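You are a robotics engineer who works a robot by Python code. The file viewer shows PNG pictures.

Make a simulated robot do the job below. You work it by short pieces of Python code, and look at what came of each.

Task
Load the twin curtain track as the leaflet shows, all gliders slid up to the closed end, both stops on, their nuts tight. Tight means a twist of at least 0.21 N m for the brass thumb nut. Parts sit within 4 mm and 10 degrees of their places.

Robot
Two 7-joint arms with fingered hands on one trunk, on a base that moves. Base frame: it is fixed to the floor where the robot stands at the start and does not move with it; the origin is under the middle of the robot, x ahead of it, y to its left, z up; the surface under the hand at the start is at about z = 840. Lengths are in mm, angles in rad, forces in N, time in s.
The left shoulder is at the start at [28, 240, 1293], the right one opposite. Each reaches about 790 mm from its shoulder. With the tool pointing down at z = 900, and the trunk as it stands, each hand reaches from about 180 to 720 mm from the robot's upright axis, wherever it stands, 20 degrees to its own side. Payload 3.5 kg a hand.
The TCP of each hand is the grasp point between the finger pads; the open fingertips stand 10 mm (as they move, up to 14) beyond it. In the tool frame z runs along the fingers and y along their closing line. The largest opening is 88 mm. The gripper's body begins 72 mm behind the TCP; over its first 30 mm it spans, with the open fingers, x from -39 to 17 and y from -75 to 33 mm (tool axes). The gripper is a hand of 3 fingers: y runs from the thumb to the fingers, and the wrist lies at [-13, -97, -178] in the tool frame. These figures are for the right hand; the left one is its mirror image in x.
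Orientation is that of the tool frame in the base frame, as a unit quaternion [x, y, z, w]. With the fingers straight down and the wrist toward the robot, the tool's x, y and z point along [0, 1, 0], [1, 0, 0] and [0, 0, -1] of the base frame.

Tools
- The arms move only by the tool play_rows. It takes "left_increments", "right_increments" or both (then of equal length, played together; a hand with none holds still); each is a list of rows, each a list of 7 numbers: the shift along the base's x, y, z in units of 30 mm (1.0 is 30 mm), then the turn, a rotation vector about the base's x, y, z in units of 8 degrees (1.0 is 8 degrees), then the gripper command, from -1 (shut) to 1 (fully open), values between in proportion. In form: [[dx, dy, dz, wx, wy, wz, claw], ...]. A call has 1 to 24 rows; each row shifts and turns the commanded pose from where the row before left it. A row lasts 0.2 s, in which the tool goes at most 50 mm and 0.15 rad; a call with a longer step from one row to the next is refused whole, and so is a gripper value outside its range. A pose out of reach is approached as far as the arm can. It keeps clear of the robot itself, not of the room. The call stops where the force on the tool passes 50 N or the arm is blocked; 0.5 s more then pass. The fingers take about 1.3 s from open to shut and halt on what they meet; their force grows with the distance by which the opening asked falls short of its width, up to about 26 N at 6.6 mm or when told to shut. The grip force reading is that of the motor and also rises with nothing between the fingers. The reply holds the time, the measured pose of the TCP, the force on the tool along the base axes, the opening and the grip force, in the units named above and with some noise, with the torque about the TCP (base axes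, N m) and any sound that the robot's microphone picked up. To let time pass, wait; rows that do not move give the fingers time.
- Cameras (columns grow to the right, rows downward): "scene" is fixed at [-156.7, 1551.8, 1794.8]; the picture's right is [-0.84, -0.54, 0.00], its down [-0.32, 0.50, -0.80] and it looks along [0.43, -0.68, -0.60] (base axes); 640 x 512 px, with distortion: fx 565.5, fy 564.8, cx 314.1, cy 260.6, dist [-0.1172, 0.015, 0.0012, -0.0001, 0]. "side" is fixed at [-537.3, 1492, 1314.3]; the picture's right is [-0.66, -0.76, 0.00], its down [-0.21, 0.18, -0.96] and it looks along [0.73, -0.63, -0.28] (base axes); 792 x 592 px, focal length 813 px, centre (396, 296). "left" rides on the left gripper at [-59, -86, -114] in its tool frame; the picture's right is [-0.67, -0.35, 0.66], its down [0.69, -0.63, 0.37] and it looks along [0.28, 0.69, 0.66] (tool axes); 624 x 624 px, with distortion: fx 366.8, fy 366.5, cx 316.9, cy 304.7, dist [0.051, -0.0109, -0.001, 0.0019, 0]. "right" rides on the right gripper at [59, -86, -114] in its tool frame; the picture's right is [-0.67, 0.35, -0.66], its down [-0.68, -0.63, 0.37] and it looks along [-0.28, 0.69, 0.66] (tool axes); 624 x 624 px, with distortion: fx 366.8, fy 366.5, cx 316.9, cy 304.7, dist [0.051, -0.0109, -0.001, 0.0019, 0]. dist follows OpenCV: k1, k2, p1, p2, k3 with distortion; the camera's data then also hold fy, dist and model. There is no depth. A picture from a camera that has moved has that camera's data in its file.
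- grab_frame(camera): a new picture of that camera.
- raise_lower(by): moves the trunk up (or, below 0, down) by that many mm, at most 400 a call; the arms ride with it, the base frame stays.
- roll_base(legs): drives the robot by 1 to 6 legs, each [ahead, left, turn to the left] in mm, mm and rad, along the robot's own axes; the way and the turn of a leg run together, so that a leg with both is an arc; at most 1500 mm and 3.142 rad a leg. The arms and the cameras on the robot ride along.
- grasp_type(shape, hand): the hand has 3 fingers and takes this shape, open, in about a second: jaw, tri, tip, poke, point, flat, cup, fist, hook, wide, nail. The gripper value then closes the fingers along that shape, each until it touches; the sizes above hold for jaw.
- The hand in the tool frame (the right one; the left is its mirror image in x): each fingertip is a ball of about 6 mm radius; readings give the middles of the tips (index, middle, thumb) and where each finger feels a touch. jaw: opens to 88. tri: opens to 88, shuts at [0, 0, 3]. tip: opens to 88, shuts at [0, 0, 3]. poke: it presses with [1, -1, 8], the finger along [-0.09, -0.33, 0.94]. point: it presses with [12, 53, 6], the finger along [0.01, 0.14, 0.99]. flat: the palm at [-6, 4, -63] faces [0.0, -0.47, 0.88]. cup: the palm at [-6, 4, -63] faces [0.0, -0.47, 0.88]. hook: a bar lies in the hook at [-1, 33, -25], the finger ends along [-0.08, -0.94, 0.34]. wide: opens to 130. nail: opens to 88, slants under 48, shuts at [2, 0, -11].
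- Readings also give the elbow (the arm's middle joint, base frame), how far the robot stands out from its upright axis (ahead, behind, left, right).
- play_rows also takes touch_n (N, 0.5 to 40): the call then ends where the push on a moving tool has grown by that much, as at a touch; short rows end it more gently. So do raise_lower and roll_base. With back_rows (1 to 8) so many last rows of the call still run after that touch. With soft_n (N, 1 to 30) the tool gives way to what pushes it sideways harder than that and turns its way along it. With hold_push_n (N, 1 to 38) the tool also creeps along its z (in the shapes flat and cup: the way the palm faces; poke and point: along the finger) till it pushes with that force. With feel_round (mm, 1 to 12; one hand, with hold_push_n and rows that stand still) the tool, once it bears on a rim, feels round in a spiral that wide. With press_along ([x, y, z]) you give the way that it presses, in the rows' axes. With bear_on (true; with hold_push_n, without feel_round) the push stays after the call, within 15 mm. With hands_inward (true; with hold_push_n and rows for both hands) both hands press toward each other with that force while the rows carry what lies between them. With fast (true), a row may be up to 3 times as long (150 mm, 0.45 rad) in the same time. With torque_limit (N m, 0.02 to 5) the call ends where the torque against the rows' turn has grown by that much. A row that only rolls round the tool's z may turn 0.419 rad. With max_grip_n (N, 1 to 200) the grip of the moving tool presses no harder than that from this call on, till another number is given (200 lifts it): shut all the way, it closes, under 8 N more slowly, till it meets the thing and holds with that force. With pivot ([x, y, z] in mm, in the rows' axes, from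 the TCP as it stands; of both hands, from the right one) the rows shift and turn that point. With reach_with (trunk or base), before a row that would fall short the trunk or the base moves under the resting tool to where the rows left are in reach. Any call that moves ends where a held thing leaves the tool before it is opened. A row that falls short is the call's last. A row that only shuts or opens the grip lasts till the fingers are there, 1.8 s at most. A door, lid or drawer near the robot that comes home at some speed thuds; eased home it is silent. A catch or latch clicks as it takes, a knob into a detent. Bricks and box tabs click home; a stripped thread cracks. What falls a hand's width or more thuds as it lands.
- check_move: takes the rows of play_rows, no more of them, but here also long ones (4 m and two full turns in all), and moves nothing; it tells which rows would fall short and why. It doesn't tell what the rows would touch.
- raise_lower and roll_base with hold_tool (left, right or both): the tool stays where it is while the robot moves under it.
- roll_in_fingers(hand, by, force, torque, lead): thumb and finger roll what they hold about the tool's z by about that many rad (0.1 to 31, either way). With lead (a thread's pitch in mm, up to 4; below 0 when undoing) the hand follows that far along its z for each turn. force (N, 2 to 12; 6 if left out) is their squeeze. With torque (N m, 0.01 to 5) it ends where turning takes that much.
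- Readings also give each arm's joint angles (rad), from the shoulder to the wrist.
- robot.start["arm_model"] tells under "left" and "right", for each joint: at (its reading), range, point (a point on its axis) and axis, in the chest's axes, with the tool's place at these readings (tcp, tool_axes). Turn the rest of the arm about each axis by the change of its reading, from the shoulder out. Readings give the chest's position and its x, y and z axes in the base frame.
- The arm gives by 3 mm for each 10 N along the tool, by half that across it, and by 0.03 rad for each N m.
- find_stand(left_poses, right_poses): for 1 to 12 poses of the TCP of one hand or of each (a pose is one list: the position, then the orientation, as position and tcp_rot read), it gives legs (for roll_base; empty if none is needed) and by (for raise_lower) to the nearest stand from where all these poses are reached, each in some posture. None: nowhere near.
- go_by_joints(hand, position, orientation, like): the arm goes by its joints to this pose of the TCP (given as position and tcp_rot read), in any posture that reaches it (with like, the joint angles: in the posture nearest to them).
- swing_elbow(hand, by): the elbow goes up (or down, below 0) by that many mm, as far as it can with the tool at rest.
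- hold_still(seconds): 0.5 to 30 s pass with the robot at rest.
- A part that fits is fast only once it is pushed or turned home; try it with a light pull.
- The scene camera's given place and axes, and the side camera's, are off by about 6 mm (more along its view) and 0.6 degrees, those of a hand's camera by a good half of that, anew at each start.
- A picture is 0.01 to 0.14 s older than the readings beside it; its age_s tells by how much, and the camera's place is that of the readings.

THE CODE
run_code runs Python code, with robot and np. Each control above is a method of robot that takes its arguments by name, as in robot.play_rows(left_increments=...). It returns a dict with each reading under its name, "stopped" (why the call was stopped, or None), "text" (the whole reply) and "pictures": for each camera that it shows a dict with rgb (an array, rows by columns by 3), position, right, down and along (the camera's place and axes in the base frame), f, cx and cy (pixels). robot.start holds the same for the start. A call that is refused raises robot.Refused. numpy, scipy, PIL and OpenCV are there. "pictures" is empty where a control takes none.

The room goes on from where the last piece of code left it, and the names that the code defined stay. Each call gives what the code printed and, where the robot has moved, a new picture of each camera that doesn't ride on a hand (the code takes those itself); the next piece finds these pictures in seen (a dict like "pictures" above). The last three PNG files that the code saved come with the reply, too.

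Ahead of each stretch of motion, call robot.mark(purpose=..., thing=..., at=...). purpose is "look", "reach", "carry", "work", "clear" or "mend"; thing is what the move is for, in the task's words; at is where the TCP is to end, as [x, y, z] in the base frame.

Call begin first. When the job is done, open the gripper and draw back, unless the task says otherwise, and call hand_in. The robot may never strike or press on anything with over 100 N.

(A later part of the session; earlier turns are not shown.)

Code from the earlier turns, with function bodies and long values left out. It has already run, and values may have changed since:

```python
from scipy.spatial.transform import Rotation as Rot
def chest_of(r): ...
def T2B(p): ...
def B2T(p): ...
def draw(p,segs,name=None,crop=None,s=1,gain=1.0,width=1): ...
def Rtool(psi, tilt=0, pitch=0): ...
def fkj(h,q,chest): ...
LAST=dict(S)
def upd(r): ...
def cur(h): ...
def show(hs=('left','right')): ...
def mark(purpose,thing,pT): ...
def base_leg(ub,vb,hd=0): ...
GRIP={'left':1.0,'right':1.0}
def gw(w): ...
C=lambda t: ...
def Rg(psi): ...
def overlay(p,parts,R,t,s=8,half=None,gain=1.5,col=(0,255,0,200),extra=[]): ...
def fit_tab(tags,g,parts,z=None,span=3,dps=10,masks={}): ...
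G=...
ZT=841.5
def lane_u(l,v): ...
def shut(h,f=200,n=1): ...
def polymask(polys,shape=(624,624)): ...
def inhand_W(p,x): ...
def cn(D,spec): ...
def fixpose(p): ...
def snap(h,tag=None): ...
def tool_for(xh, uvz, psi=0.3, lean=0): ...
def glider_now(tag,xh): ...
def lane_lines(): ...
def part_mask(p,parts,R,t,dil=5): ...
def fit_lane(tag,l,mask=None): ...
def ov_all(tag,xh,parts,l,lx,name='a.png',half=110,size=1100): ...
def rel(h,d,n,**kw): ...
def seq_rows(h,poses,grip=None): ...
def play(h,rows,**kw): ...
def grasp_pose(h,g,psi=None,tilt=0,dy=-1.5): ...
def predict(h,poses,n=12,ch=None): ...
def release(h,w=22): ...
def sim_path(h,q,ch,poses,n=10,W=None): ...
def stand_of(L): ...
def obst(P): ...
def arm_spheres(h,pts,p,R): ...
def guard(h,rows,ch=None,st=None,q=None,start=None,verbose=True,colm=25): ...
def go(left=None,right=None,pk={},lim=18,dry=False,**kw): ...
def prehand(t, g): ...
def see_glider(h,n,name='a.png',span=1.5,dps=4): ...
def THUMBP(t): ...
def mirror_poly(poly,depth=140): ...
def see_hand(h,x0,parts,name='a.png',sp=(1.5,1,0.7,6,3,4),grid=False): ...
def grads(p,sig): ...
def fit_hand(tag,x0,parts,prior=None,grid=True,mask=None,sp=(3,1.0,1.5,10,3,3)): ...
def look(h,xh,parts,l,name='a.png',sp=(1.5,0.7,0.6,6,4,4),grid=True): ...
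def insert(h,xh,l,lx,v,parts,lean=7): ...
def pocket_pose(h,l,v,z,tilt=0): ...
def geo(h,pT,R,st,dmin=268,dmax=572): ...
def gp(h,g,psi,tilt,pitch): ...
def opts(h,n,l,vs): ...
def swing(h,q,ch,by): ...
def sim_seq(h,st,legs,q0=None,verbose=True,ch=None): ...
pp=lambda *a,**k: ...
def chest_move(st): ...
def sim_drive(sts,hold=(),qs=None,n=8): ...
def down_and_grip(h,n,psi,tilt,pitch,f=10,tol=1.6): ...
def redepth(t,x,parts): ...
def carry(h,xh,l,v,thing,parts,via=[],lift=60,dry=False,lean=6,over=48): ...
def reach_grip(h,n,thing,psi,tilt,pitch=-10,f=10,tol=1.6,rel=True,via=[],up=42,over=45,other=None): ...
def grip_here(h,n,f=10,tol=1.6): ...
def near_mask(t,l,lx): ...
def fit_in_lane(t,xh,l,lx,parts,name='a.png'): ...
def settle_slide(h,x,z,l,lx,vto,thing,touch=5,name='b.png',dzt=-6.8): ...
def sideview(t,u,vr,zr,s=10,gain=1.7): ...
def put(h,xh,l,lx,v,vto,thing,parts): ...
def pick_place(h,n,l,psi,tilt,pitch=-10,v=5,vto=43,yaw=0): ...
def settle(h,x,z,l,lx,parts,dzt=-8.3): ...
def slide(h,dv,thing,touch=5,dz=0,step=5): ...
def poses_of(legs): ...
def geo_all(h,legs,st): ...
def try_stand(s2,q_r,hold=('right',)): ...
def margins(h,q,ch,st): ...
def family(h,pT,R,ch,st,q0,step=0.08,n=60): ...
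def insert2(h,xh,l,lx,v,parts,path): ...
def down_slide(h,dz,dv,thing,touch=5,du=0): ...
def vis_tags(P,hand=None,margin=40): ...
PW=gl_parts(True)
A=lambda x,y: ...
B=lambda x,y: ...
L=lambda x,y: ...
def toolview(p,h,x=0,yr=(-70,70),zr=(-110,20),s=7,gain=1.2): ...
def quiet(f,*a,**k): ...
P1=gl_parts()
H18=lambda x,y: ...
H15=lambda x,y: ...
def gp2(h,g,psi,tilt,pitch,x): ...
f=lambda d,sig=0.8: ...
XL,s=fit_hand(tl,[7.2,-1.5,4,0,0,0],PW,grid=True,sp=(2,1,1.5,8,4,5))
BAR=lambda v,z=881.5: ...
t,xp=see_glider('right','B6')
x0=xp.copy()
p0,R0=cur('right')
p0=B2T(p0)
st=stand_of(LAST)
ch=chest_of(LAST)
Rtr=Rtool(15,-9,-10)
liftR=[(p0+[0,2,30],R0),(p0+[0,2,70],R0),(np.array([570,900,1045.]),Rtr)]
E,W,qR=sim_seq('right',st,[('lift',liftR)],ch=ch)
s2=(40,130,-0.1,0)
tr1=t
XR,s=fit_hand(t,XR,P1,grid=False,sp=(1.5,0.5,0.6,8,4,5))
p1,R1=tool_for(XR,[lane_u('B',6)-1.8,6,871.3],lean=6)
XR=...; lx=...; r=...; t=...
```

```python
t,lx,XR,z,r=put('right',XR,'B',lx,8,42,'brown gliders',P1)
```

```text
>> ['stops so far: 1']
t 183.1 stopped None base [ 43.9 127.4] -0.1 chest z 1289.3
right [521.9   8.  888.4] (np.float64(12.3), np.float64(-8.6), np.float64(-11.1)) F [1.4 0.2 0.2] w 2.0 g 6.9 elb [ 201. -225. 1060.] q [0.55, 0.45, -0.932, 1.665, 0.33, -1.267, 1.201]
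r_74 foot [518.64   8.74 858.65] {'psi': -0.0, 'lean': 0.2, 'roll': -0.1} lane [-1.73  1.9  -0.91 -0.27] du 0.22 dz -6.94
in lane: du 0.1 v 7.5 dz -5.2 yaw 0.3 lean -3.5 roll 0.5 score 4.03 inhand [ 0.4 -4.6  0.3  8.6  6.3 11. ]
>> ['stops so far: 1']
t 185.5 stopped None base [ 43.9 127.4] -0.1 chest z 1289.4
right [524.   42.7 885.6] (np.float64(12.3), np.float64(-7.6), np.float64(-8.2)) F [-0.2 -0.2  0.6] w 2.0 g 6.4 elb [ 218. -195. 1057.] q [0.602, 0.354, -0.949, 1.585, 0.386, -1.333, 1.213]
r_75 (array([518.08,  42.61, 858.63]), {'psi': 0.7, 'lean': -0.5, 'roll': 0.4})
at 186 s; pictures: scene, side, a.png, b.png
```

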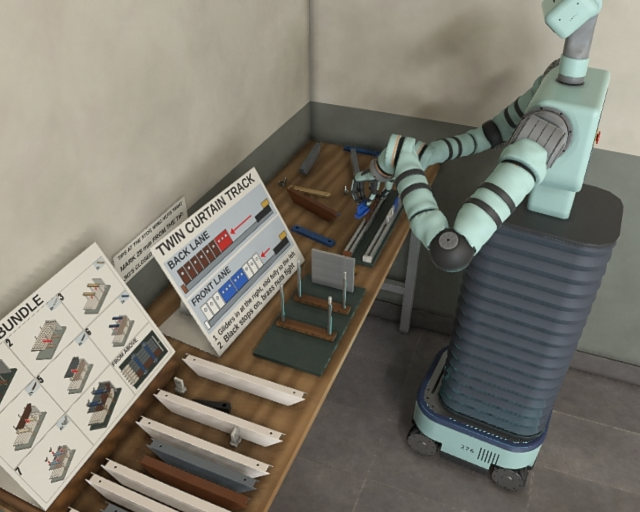

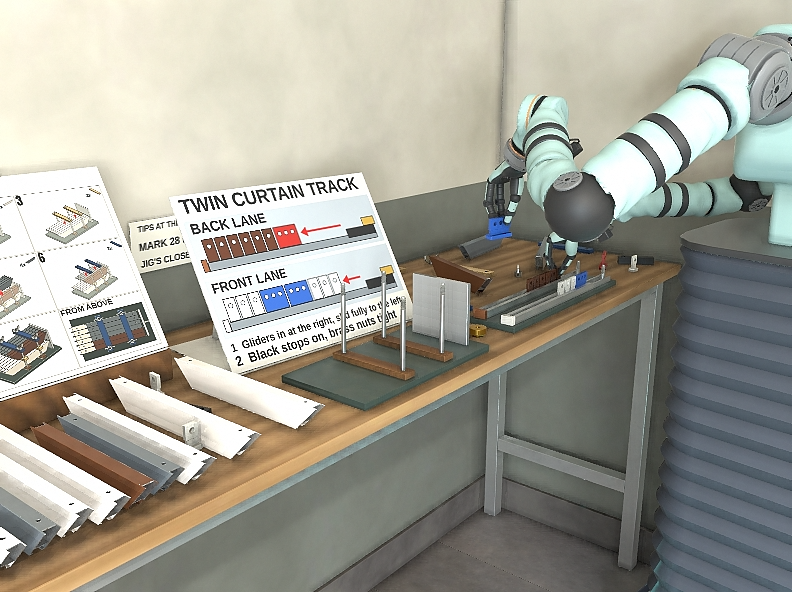

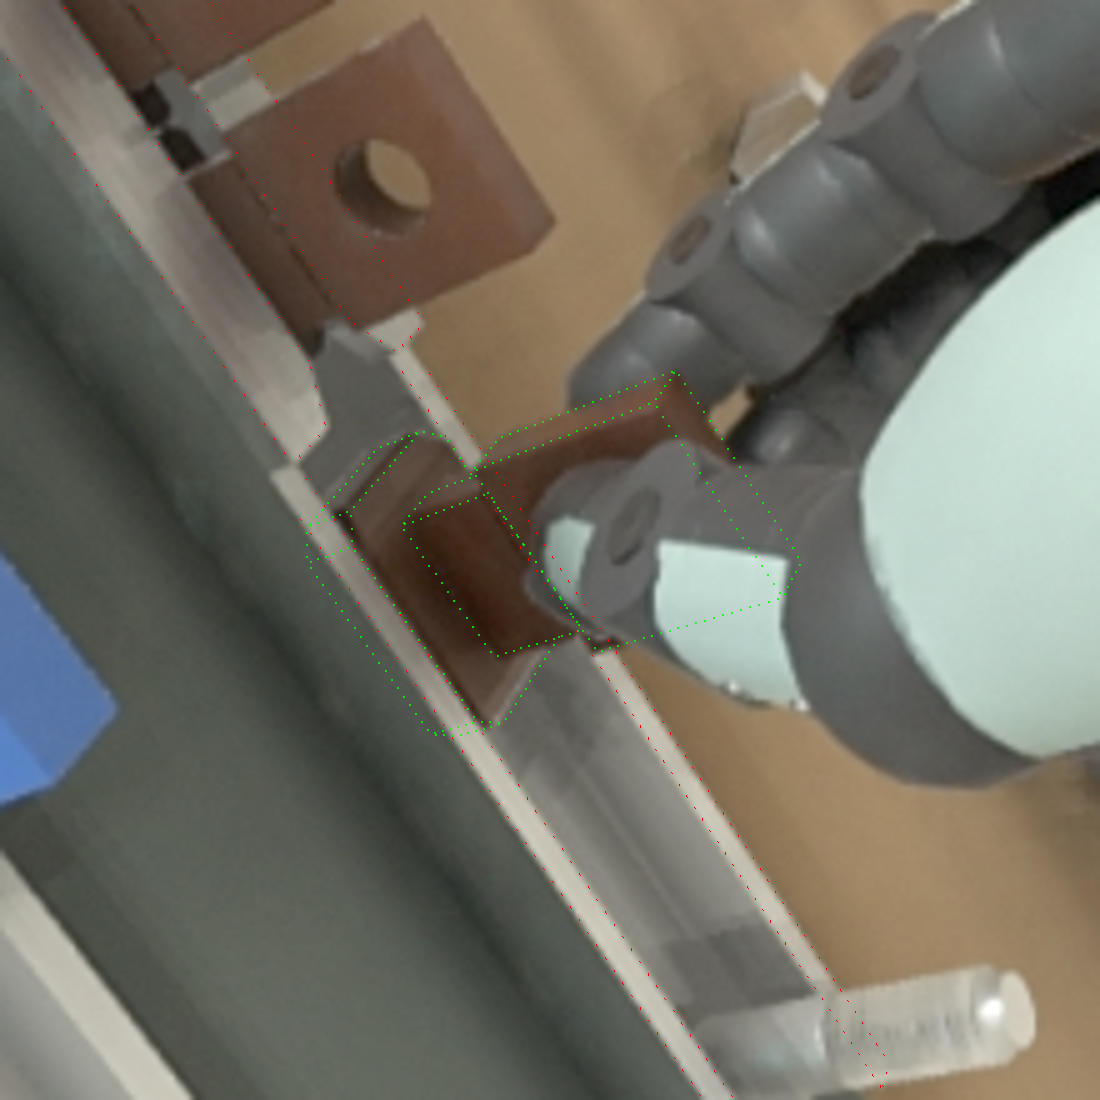

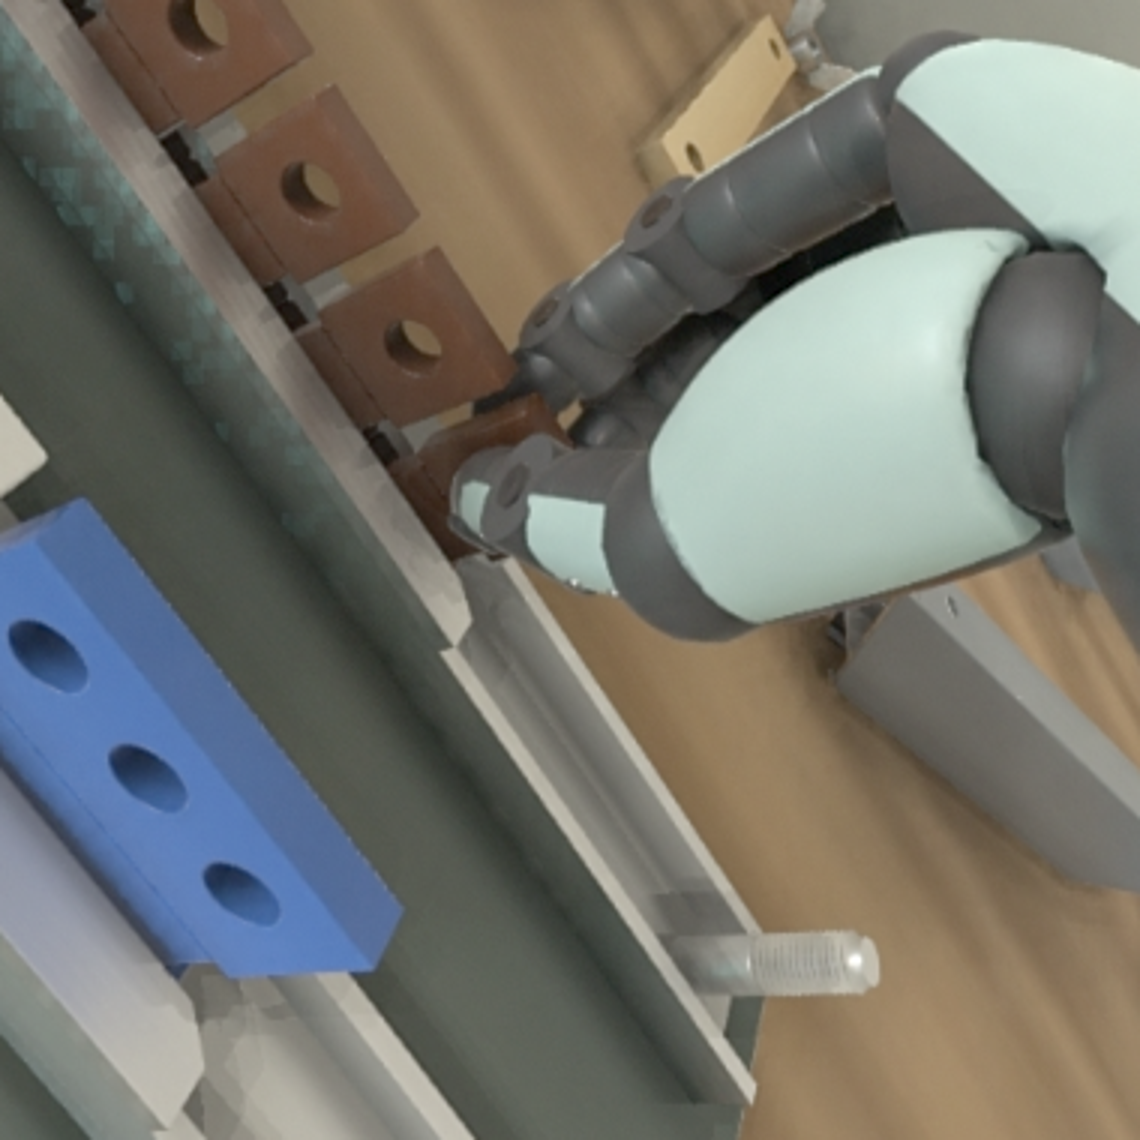

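```python
g,s=fit_tab([tr1],G['Rd'],PW,span=3,dps=6); print(g.round(1),s); G['Rd']=g
overlay(C(tr1),PW,Rg(g[2]),T2B([g[0],g[1],ZT]),600).save('a.png')
def jpath(h,q0,q1,ch,st,n=20,verbose=True):
    W={}; ps=[]
    for s in np.linspace(0,1,n+1):
        q=q0+(q1-q0)*s; w,pts=margins(h,q,ch,st); ps.append(B2T(fkj(h,q,ch)[0]))
        for k,v in w.items(): W[k]=min(W.get(k,999),v)
    if verbose: print({k:int(v) for k,v in W.items() if v<120}); print(np.array(ps)[::2].round().tolist())
    return W,np.array(ps)
p0,R0=cur('right'); p0=B2T(p0); st=stand_of(LAST); ch=chest_of(LAST)
E,W,qU=sim_seq('right',st,[('up',[(p0+[0,0,26],R0),(p0+[0,-15,48],R0)])],ch=ch)
p,R=gp('right',G['Rd'],G['Rd'][2],0,-10)
fam=family('right',p+[0,0,55],R,ch,st,qU)
for qq in fam:
    w,pts=margins('right',qq,ch,st)
    if w['wall']>40 and w['col']>15: print(qq.round(2),pts[3].round(),{k:int(v) for k,v in w.items() if v<150},np.linalg.norm(qq-qU).round(2))
```

```text
[ 534.7 -208.8   19.9] 5.340067364179495
   up err 0.0 {} [ 223. -210. 1068.] [ 0.62  0.41 -0.87  1.72  0.52 -1.48  1.19]
[ 0.3   0.49 -0.06  1.56  1.11 -1.2  -0.02] [ 136. -258. 1043.] {'wall': 49, 'bench': 104, 'col': 136} 1.64
[ 0.3   0.45 -0.01  1.56  1.1  -1.24 -0.05] [ 137. -248. 1038.] {'wall': 54, 'bench': 104, 'col': 127} 1.67
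[ 0.3   0.41  0.03  1.56  1.08 -1.27 -0.08] [ 139. -237. 1033.] {'wall': 54, 'bench': 104, 'col': 119} 1.71
[ 0.31  0.36  0.08  1.56  1.07 -1.31 -0.1 ] [ 141. -226. 1029.] {'wall': 54, 'bench': 104, 'col': 111} 1.74
[ 0.31  0.32  0.13  1.56  1.06 -1.35 -0.13] [ 143. -215. 1025.] {'wall': 54, 'bench': 104, 'col': 101} 1.78
[ 0.32  0.27  0.17  1.56  1.04 -1.38 -0.16] [ 146. -204. 1022.] {'wall': 54, 'bench': 104, 'col': 92} 1.82
[ 0.32  0.23  0.22  1.56  1.02 -1.42 -0.18] [ 149. -193. 1020.] {'wall': 54, 'bench': 104, 'col': 83} 1.87
[ 0.33  0.19  0.27  1.56  1.01 -1.45 -0.21] [ 153. -181. 1018.] {'wall': 54, 'bench': 104, 'col': 74} 1.91
[ 0.35  0.15  0.32  1.56  0.99 -1.48 -0.24] [ 157. -170. 1017.] {'wall': 54, 'bench': 104, 'col': 65} 1.96
[ 0.36  0.11  0.37  1.56  0.97 -1.51 -0.27] [ 161. -159. 1017.] {'wall': 54, 'bench': 104, 'col': 56} 2.01
[ 0.38  0.07  0.41  1.56  0.95 -1.54 -0.3 ] [ 165. -148. 1017.] {'wall': 54, 'bench': 104, 'col': 47} 2.07
[ 0.39  0.03  0.46  1.56  0.92 -1.57 -0.33] [ 170. -138. 1018.] {'wall': 54, 'bench': 104, 'col': 38} 2.12
[ 0.41 -0.01  0.51  1.57  0.9  -1.59 -0.36] [ 175. -128. 1020.] {'wall': 54, 'bench': 104, 'col': 30} 2.18
[ 0.43 -0.05  0.57  1.57  0.88 -1.62 -0.39] [ 180. -118. 1022.] {'wall': 54, 'bench': 104, 'col': 23} 2.23
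[ 0.46 -0.08  0.62  1.57  0.86 -1.64 -0.43] [ 185. -108. 1025.] {'wall': 54, 'bench': 104, 'col': 17} 2.29
[ 0.76 -0.32  1.16  1.58  0.61 -1.75 -0.76] [ 240.  -39. 1073.] {'wall': 54, 'bench': 104, 'col': 16} 2.93
[ 0.8  -0.33  1.21  1.58  0.58 -1.75 -0.8 ] [ 245.  -35. 1079.] {'wall': 54, 'bench': 104, 'col': 22} 3.0
[ 0.83 -0.34  1.27  1.58  0.55 -1.75 -0.83] [ 250.  -31. 1085.] {'wall': 54, 'bench': 104, 'col': 28} 3.06
[ 0.87 -0.35  1.33  1.58  0.53 -1.75 -0.87] [ 255.  -27. 1092.] {'wall': 54, 'bench': 104, 'col': 35} 3.13
[ 0.91 -0.36  1.38  1.59  0.5  -1.75 -0.9 ] [ 260.  -24. 1098.] {'wall': 54, 'bench': 104, 'col': 42} 3.2
[ 0.95 -0.36  1.44  1.59  0.47 -1.75 -0.94] [ 265.  -21. 1105.] {'wall': 54, 'bench': 104, 'col': 49} 3.26
[ 0.98 -0.37  1.49  1.59  0.45 -1.75 -0.97] [ 270.  -19. 1112.] {'wall': 54, 'bench': 104, 'col': 57} 3.33
[ 1.02 -0.37  1.55  1.59  0.42 -1.74 -1.  ] [ 275.  -17. 1119.] {'wall': 54, 'bench': 104, 'col': 65} 3.4
[ 1.06 -0.37  1.6   1.59  0.39 -1.74 -1.04] [ 279.  -15. 1125.] {'wall': 54, 'bench': 104, 'col': 73} 3.46
[ 1.09 -0.37  1.66  1.59  0.37 -1.73 -1.08] [ 284.  -14. 1132.] {'wall': 54, 'bench': 104, 'col': 81} 3.53
[ 1.13 -0.36  1.71  1.59  0.34 -1.72 -1.11] [ 288.  -13. 1140.] {'wall': 54, 'bench': 104, 'col': 89} 3.6
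[ 1.17 -0.36  1.77  1.59  0.31 -1.71 -1.15] [ 293.  -12. 1147.] {'wall': 54, 'bench': 104, 'col': 97} 3.66
[ 1.2  -0.35  1.82  1.58  0.28 -1.7  -1.18] [ 297.  -12. 1154.] {'wall': 54, 'bench': 104, 'col': 105} 3.73
[ 1.24 -0.34  1.87  1.58  0.26 -1.69 -1.22] [ 302.  -12. 1161.] {'wall': 54, 'bench': 104, 'col': 113} 3.8
[ 1.27 -0.33  1.93  1.58  0.23 -1.68 -1.26] [ 306.  -12. 1169.] {'wall': 54, 'bench': 104, 'col': 121} 3.87
[ 1.3  -0.32  1.98  1.58  0.2  -1.67 -1.29] [ 310.  -13. 1176.] {'wall': 54, 'bench': 104, 'col': 128} 3.93
[ 1.34 -0.31  2.03  1.58  0.17 -1.66 -1.33] [ 314.  -14. 1184.] {'wall': 54, 'bench': 104, 'col': 136} 4.0
[ 1.37 -0.29  2.08  1.58  0.14 -1.64 -1.37] [ 318.  -16. 1191.] {'wall': 54, 'bench': 104, 'col': 144} 4.06
[ 1.4  -0.27  2.13  1.58  0.11 -1.63 -1.41] [ 322.  -18. 1199.] {'wall': 54, 'bench': 104} 4.13
[ 1.43 -0.26  2.18  1.58  0.08 -1.61 -1.45] [ 325.  -20. 1207.] {'wall': 54, 'bench': 104} 4.2
at 186 s; pictures: a.png
```

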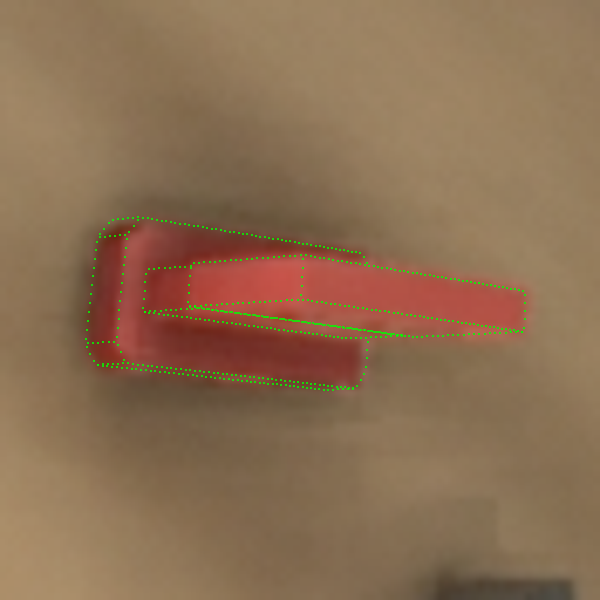

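```python
p,R=gp('right',G['Rd'],G['Rd'][2],-5,-10)
fam=family('right',p+[0,0,55],R,ch,st,qU)
def pick_q(fam,h,ch,st,ev):
    c=[(abs(margins(h,q,ch,st)[1][3][1]-ev)+(0 if margins(h,q,ch,st)[1][3][2]<1080 else 999),q) for q in fam]; return min(c,key=lambda x:x[0])[1]
qT=pick_q(fam,'right',ch,st,-200); print(qT.round(2),margins('right',qT,ch,st)[1][3].round())
jpath('right',qU,qT,ch,st)
E,W,q=sim_seq('right',st,pp('Rd','B',G['Rd'][2],-5,v=-9,vto=175),q0=qT,ch=ch)
p3,R3=gp('right',G['W3'],0,0,-10)
fam3=family('right',p3+[0,0,55],R3,ch,st,q); q3=pick_q(fam3,'right',ch,st,-200); print(q3.round(2)); jpath('right',q,q3,ch,st)
E,W,q=sim_seq('right',st,pp('W3','F',0,0),q0=q3,ch=ch)
```

```text
[ 0.29  0.28  0.13  1.6   0.95 -1.34 -0.16] [ 139. -204. 1020.]
{'wall': 67, 'bench': 100, 'col': 91}
[[522.0, 28.0, 934.0], [530.0, 14.0, 938.0], [537.0, -3.0, 942.0], [543.0, -22.0, 944.0], [547.0, -44.0, 945.0], [550.0, -67.0, 945.0], [552.0, -92.0, 943.0], [551.0, -118.0, 940.0], [548.0, -146.0, 937.0], [543.0, -176.0, 932.0], [535.0, -207.0, 925.0]]
   Rd err 0.0 {'wall': 67, 'bench': 45} [ 134. -196. 1015.] [ 0.27  0.25  0.11  1.45  0.91 -1.14 -0.33]
   Rd>B err 0.2 {'wall': 69, 'bench': 65, 'col': 25} [ 244.  -61. 1071.] [ 0.74 -0.08 -0.91  1.3   0.32 -1.65  1.51]
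[ 0.07  0.25  0.14  1.9   0.75 -1.36  0.25]
{'wall': 78, 'bench': 92, 'col': 22}
[[523.0, 177.0, 929.0], [523.0, 154.0, 922.0], [524.0, 127.0, 917.0], [525.0, 95.0, 913.0], [525.0, 59.0, 910.0], [524.0, 19.0, 908.0], [520.0, -25.0, 907.0], [513.0, -73.0, 908.0], [502.0, -122.0, 911.0], [487.0, -174.0, 916.0], [467.0, -225.0, 926.0]]
   W3 err 0.0 {'bench': 49} [  60. -188.  998.] [ 0.04  0.23  0.1   1.75  0.68 -1.13  0.13]
   W3>F err 0.3 {'bench': 69, 'col': 25} [ 146. -162. 1012.] [ 0.33  0.21 -0.72  1.89  0.33 -1.65  1.25]
at 186 s; pictures: none, as the robot has not moved
```

```python
def by_joints(h,pT,R,q):
    r=upd(robot.go_by_joints(hand=h,position=[float(x) for x in T2B(pT)],orientation=[float(x) for x in Rot.from_matrix(R).as_quat()],like=[float(x) for x in q]))
    ex=[l for l in r['text'].split('\n') if not any(l.startswith(x) for x in ('time_s','left_','right_','trunk travel','robot x','stands out','chest ','left joints','right joints'))]
    print('>>',ex); show(h); return r
mark('clear','brown gliders',p0+[0,-15,48]); release('right')
r=go(right=[(p0+[0,0,26],None),(p0+[0,-15,48],None)],pk=dict(blend=12))
mark('reach','red glider',p); r=by_joints('right',p+[0,0,55],R,qT)
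```

```text
released 23.9 186.9
 guard right err 0.3 {'bench': 85} elb [ 223. -210. 1068.] q [ 0.62  0.41 -0.87  1.73  0.52 -1.48  1.19]
>> ["right joints allow a turn about the tool's z of: [1.047, -4.887]", 'stops so far: 1']
t 187.8 stopped None base [ 43.9 127.3] -0.1 chest z 1289.1
right [522.7  27.9 933.4] (np.float64(12.2), np.float64(-7.6), np.float64(-8.2)) F [-0.   0.4 -1.5] w 23.9 g 0.1 elb [ 223. -212. 1070.] q [0.616, 0.415, -0.878, 1.742, 0.522, -1.484, 1.203]
>> ['stops so far: 1']
t 189.5 stopped None base [ 43.9 127.3] -0.1 chest z 1289.5
right [ 535.2 -207.9  925.1] (np.float64(20.7), np.float64(-4.9), np.float64(-9.9)) F [0.4 0.3 0.2] w 23.9 g 0.1 elb [ 137. -211. 1024.] q [0.279, 0.318, 0.096, 1.613, 0.969, -1.311, -0.136]
at 190 s; pictures: scene, side
```

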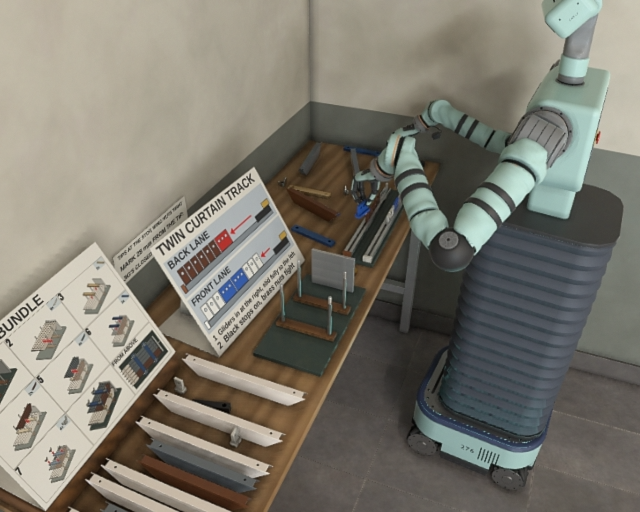

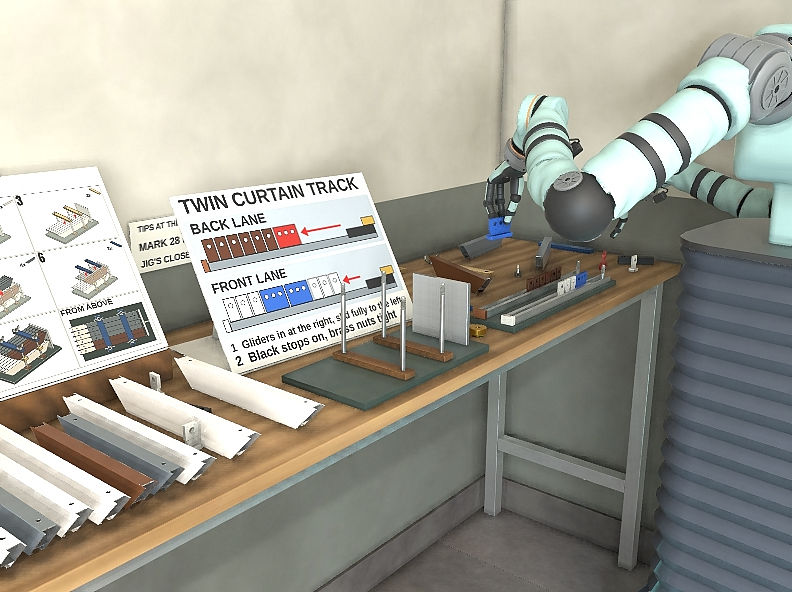

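```python
tr2=snap('right'); g,s=fit_tab([tr2],G['Rd'],PW,span=2,dps=4,masks={tr2:polymask([THUMBP(tr2)])}); print(tr2,g.round(1),s); G['Rd']=g
draw(C(tr2),[],'c.png',None,1.5,1.2)
tl=snap('left'); XL,s=fit_hand(tl,XL,PW,prior=[7.6,-0.8,3.6,-4,-1,2],grid=False,sp=(1.5,0.5,0.6,6,4,4)); print(XL.round(1),s,LAST['left_fingertips'])
p,R=gp('right',G['Rd'],G['Rd'][2],-5,-10)
p1,R1=tool_for(XL,[lane_u('F',-8)-1.8,-8,871.3],lean=6)
wl=[(p1+[0,60,95],R1),(p1+[0,0,48],R1),(p1,R1)]; wr=[(p+[0,0,25],R),(p,R)]
mark('carry','blue gliders',p1); r=go(left=wl,right=wr,pk=dict(blend=14))
t,XL,lxl=look('left',XL,PW,'F',sp=(1.5,0.4,0.5,6,4,4))
t2,xp=see_glider('right','Rd','b.png')
```

```text
r_76 [ 534.6 -211.2   19.9] 7.221991548112815
[ 8.4 -0.1  2.9 -3.3 -1.9 -1.7] 5.399098322590331 [[-4.5, 5.1, 2.7], [8.3, 6.9, 3.0], [0.4, -6.4, 1.3]]
 guard left err 0.2 {'col': 71} elb [ 311.  267. 1105.] q [ 0.91 -0.04 -1.08  1.21  0.86 -1.81  1.89]
 guard right err 0.0 {'wall': 64, 'bench': 45} elb [ 132. -206. 1018.] q [ 0.27  0.29  0.08  1.44  0.93 -1.12 -0.3 ]
 arms apart 75
>> ["left joints allow a turn about the tool's z of: [1.92, -0.524]", "right joints allow a turn about the tool's z of: [0.873, -1.745]", 'stops so far: 1']
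t 193.2 stopped None base [ 43.9 127.3] -0.1 chest z 1291.5
left [462.  -17.6 900.4] (np.float64(-1.6), np.float64(1.6), np.float64(9.2)) F [ 0.4 -0.2 -0.6] w 1.0 g 9.8 elb [ 320.  274. 1112.] q [0.944, -0.014, -1.133, 1.23, 0.904, -1.81, 1.934]
right [ 535.7 -210.4  871.4] (np.float64(20.6), np.float64(-4.9), np.float64(-9.9)) F [ 0.1  0.1 -0.5] w 23.9 g 0.1 elb [ 133. -208. 1020.] q [0.262, 0.297, 0.07, 1.456, 0.932, -1.115, -0.293]
l_78 inhand [ 8.5  0.3  2.7 -4.8 -2.4  0.3] 4.82 foot [460.19  -7.67 873.1 ] {'psi': -2.0, 'lean': 4.3, 'roll': 0.7} lane [ 0.55 -1.39  0.47 -0.08] 4.6 du -0.60 dz 6.13 tips [[-4.5, 5.1, 2.7], [8.3, 6.9, 3.0], [0.2, -6.6, 1.9]]
r_79 Rd [ 535.2 -210.    20.5] 6.42 in tool [-0.8 -2.3  3.2 10.1  4.9 -0.3]
at 193 s; pictures: scene, side, c.png, a.png, b.png
```

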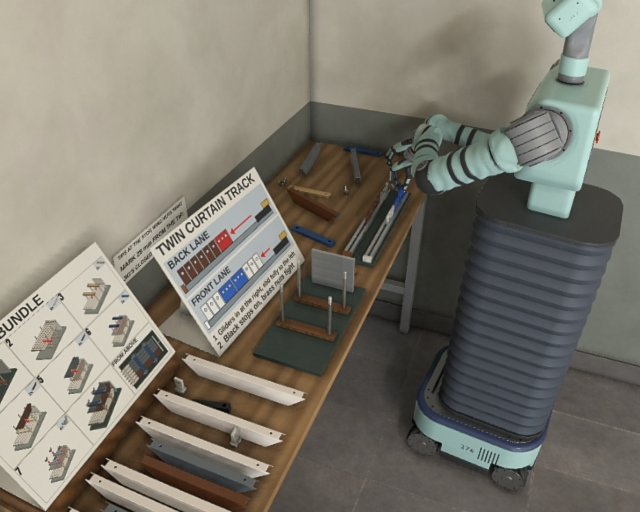

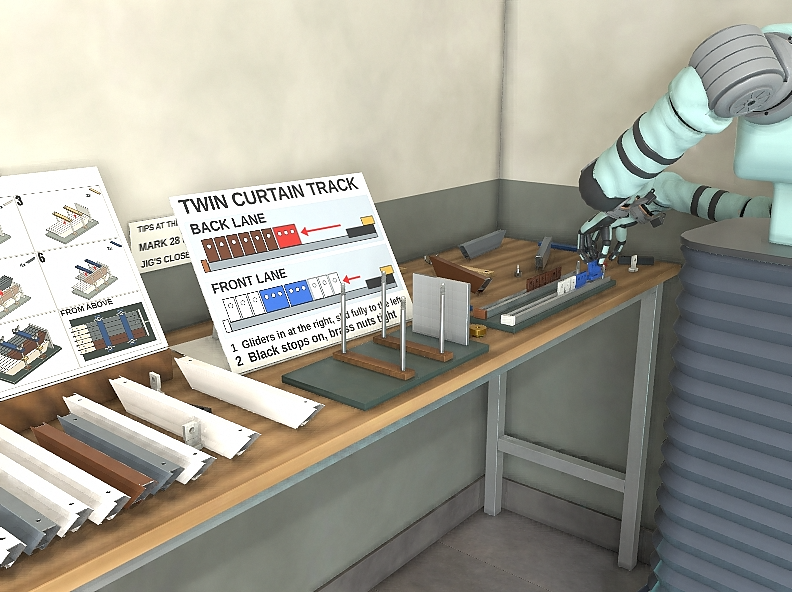

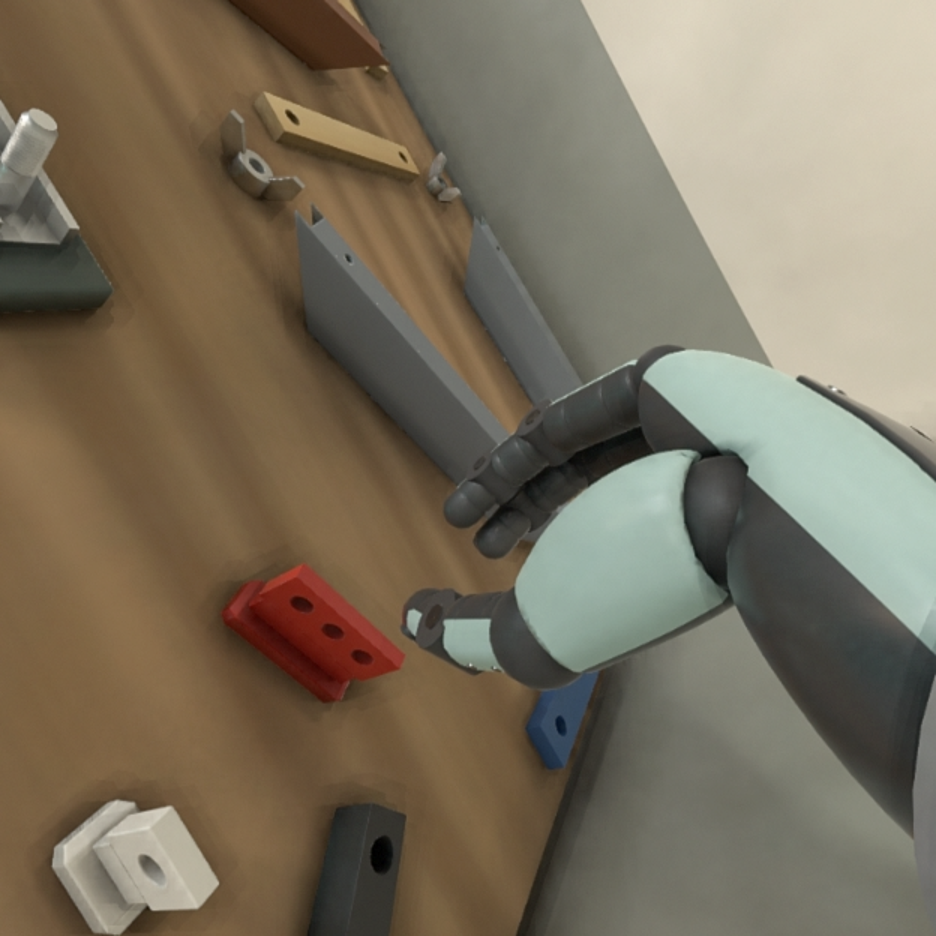

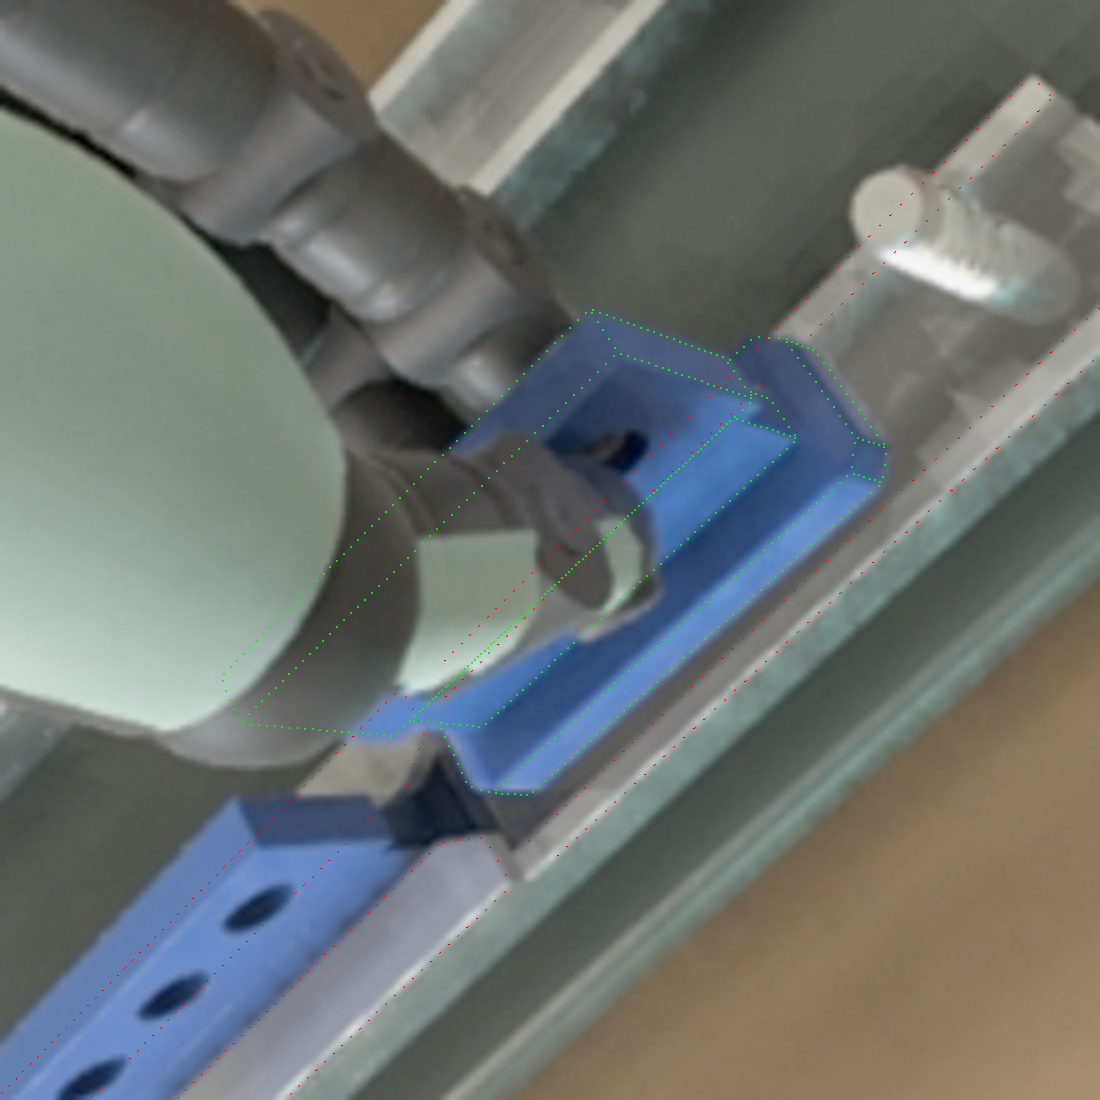

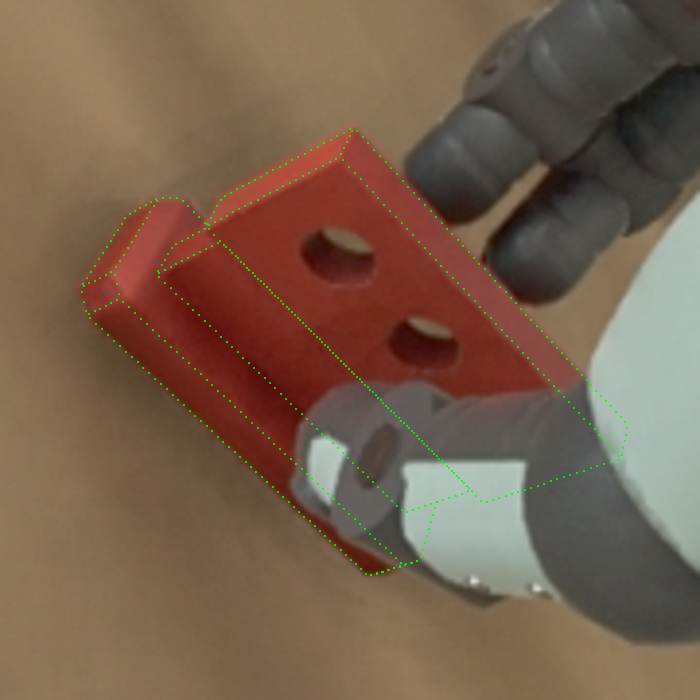

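```python
t,lxl,XL,z,r=put('left',XL,'F',lxl,-9,56,'blue gliders',PW)
```

```text
>> ['stops so far: 1']
t 195.1 stopped None base [ 43.9 127.4] -0.1 chest z 1291.1
left [461.  -19.9 886.9] (np.float64(0.9), np.float64(2.4), np.float64(4.8)) F [-0.1  0.1  0.9] w 1.0 g 9.9 elb [ 321.  262. 1121.] q [0.984, -0.026, -1.255, 1.192, 0.88, -1.773, 2.058]
l_80 foot [461.17 -10.14 859.48] {'psi': 0.3, 'lean': 0.0, 'roll': -0.1} lane [ 0.36 -1.77  0.57 -0.19] du 0.56 dz -7.59
in lane: du 0.2 v -8.7 dz -6.8 yaw -0.3 lean -0.4 roll -0.0 score 4.18 inhand [ 8.2 -0.4  1.9 -5.3 -2.5  0.7]
>> ['stops so far: 1']
t 198.2 stopped None base [ 43.9 127.3] -0.1 chest z 1291.1
left [460.5  45.6 885.9] (np.float64(0.7), np.float64(2.3), np.float64(5.5)) F [ 0.9 -0.7  2.2] w 1.0 g 9.5 elb [ 327.  334. 1109.] q [0.901, 0.192, -1.251, 1.473, 0.904, -1.841, 2.087]
l_81 (array([459.22,  55.13, 858.55]), {'psi': -0.1, 'lean': 0.1, 'roll': 0.2})
at 198 s; pictures: scene, side, a.png, b.png
```

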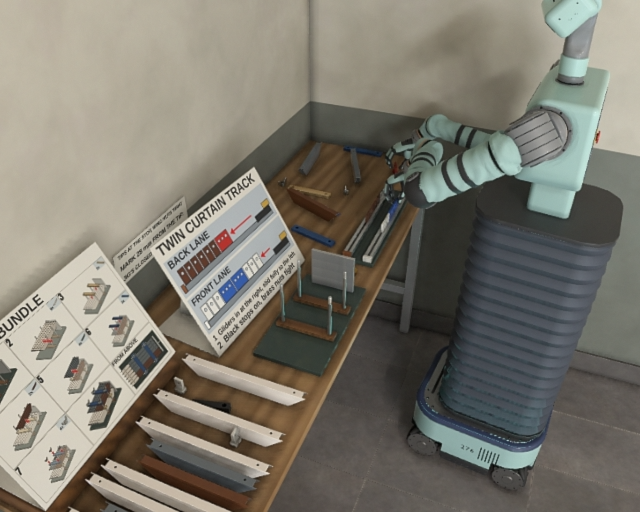

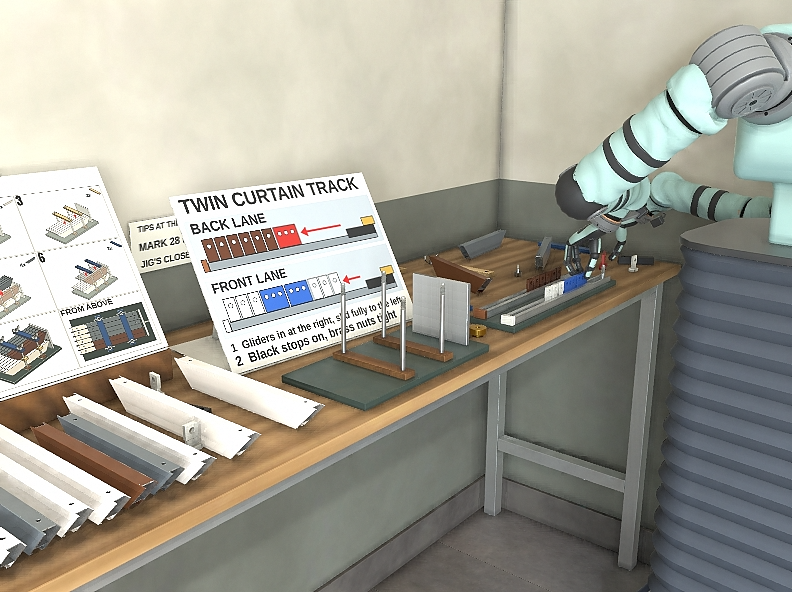

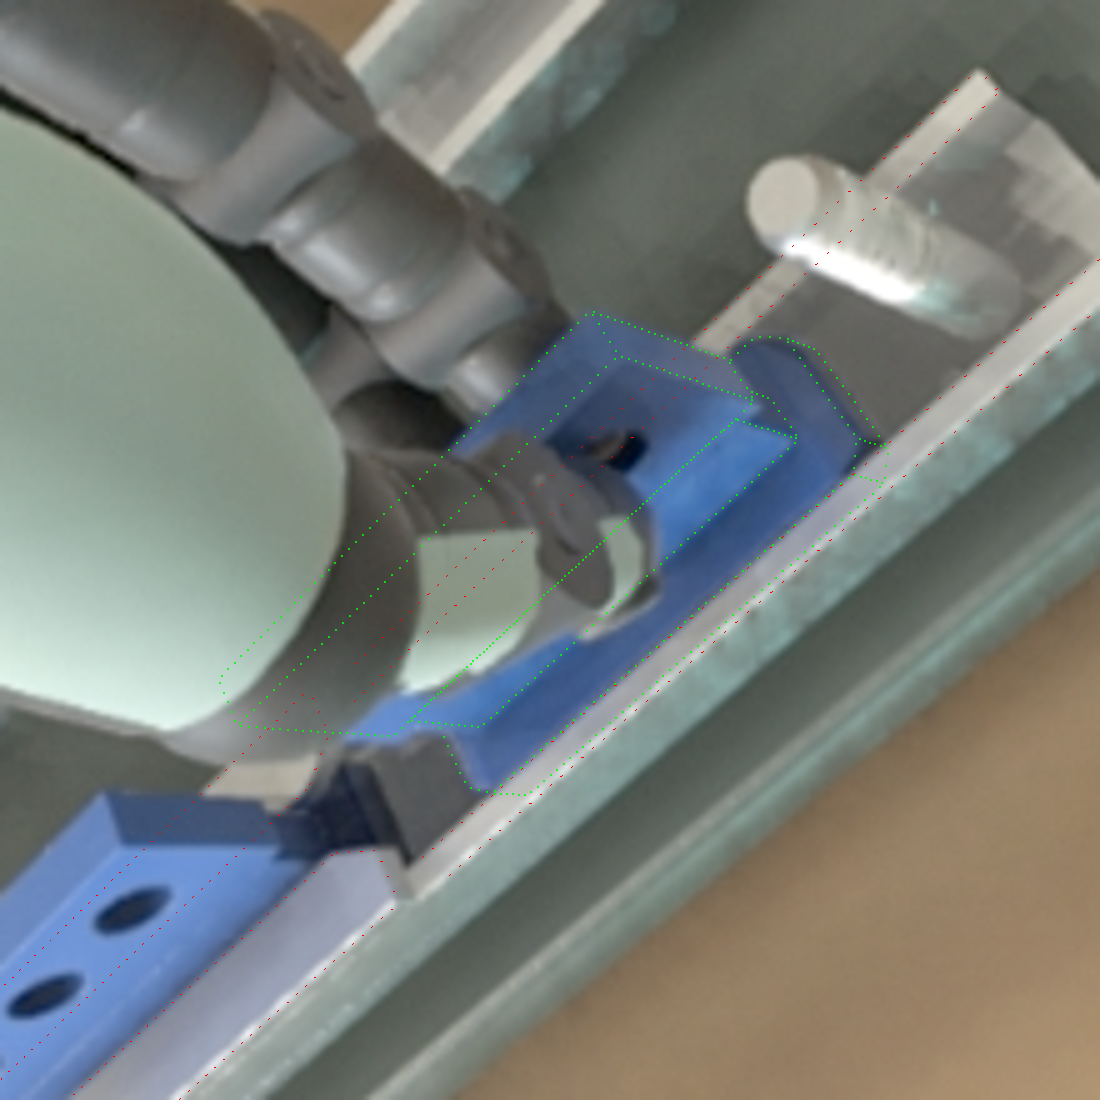

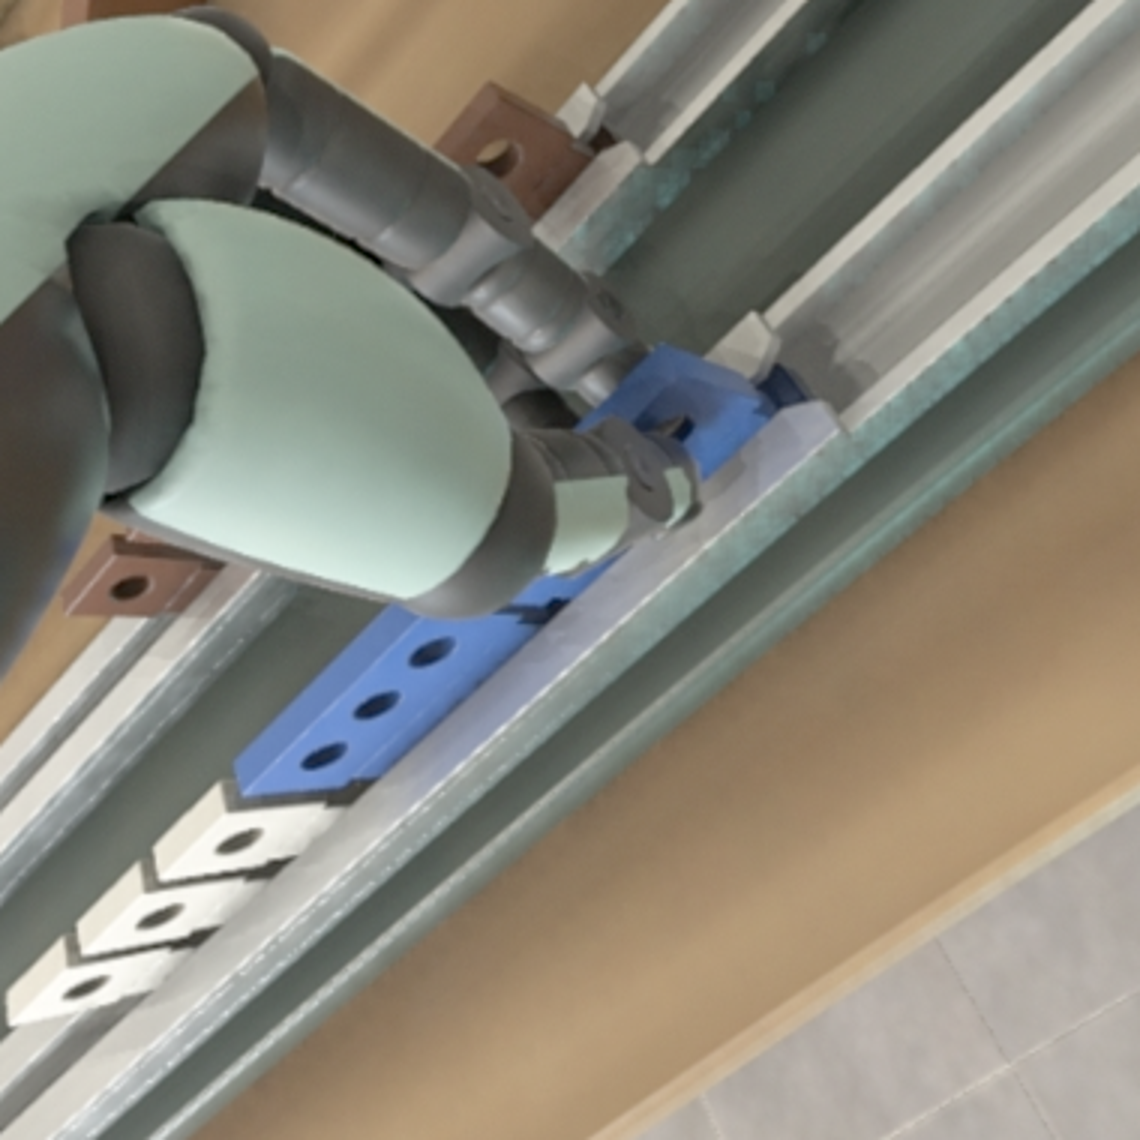

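```python
mark('clear','blue gliders',[480,380,1040])
r=upd(robot.play_rows(left_increments=[[0,0,0,0,0,0,gw(22)]],right_increments=[[0,0,0,0,0,0,-1]],max_grip_n=10)); GRIP['left']=gw(22); GRIP['right']=-1.; show()
x0=xp.copy(); x0[1]=-3.3; x0[2]-=0.7; x0[3]=9; x0[5]=0
t,XR=see_hand('right',x0,PW,None,sp=(2,0.3,1,8,4,5),grid=True); overlay(C(t),PW,*inhand_W(C(t),XR),800,half=95).save('b.png')
pl0=B2T(cur('left')[0]); p0=B2T(cur('right')[0]); p1,R1=tool_for(XR,[lane_u('B',-8)-1.8,-8,871.3],lean=6)
wl=[(pl0+[0,0,35],None),(pl0+[0,60,90],None),(np.array([480,380,1040.]),Rtool(-25,0,-5))]
wr=[(p0+[0,0,64],None),(p1+[0,0,38],R1),(p1,R1)]
go(left=wl,right=wr,pk=dict(blend=14),dry=True)
```

```text
t 199.9 stopped None base [ 43.9 127.4] -0.1 chest z 1291.0
left [460.4  45.6 885.4] (np.float64(0.9), np.float64(2.4), np.float64(5.6)) F [0.1 0.2 0. ] w 21.0 g 0.0 elb [ 331.  332. 1106.] q [0.901, 0.19, -1.251, 1.47, 0.906, -1.841, 2.087]
right [ 535.7 -210.5  871.3] (np.float64(20.6), np.float64(-4.9), np.float64(-9.9)) F [ 0.8 -0.   0.8] w 3.2 g 9.7 elb [ 133. -208. 1020.] q [0.262, 0.297, 0.07, 1.457, 0.934, -1.117, -0.293]
r_82 inhand [-0.5 -3.8  2.   7.9  4.1  8.4] 5.36 (array([ 534.45, -209.97,  842.28]), {'psi': 11.9, 'lean': -2.4, 'roll': -0.7}) tips [[4.6, 4.9, 2.9], [-8.7, 4.5, 3.0], [-0.2, -7.6, 2.6]] touch [[4.2, 0.7, 2.0], [-8.5, 0.4, 2.3], [0.6, -4.4, 2.1]]
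 guard left err 0.1 {} elb [ 197.  646. 1277.] q [ 0.48  1.51 -0.73  2.22  1.1  -0.87  1.  ]
 guard right err 0.3 {'wall': 65, 'bench': 58, 'col': 25} elb [ 164. -130. 1015.] q [ 0.36  0.08 -0.38  1.61  0.41 -1.47  0.66]
 rows 13
at 200 s; pictures: scene, side, b.png
```

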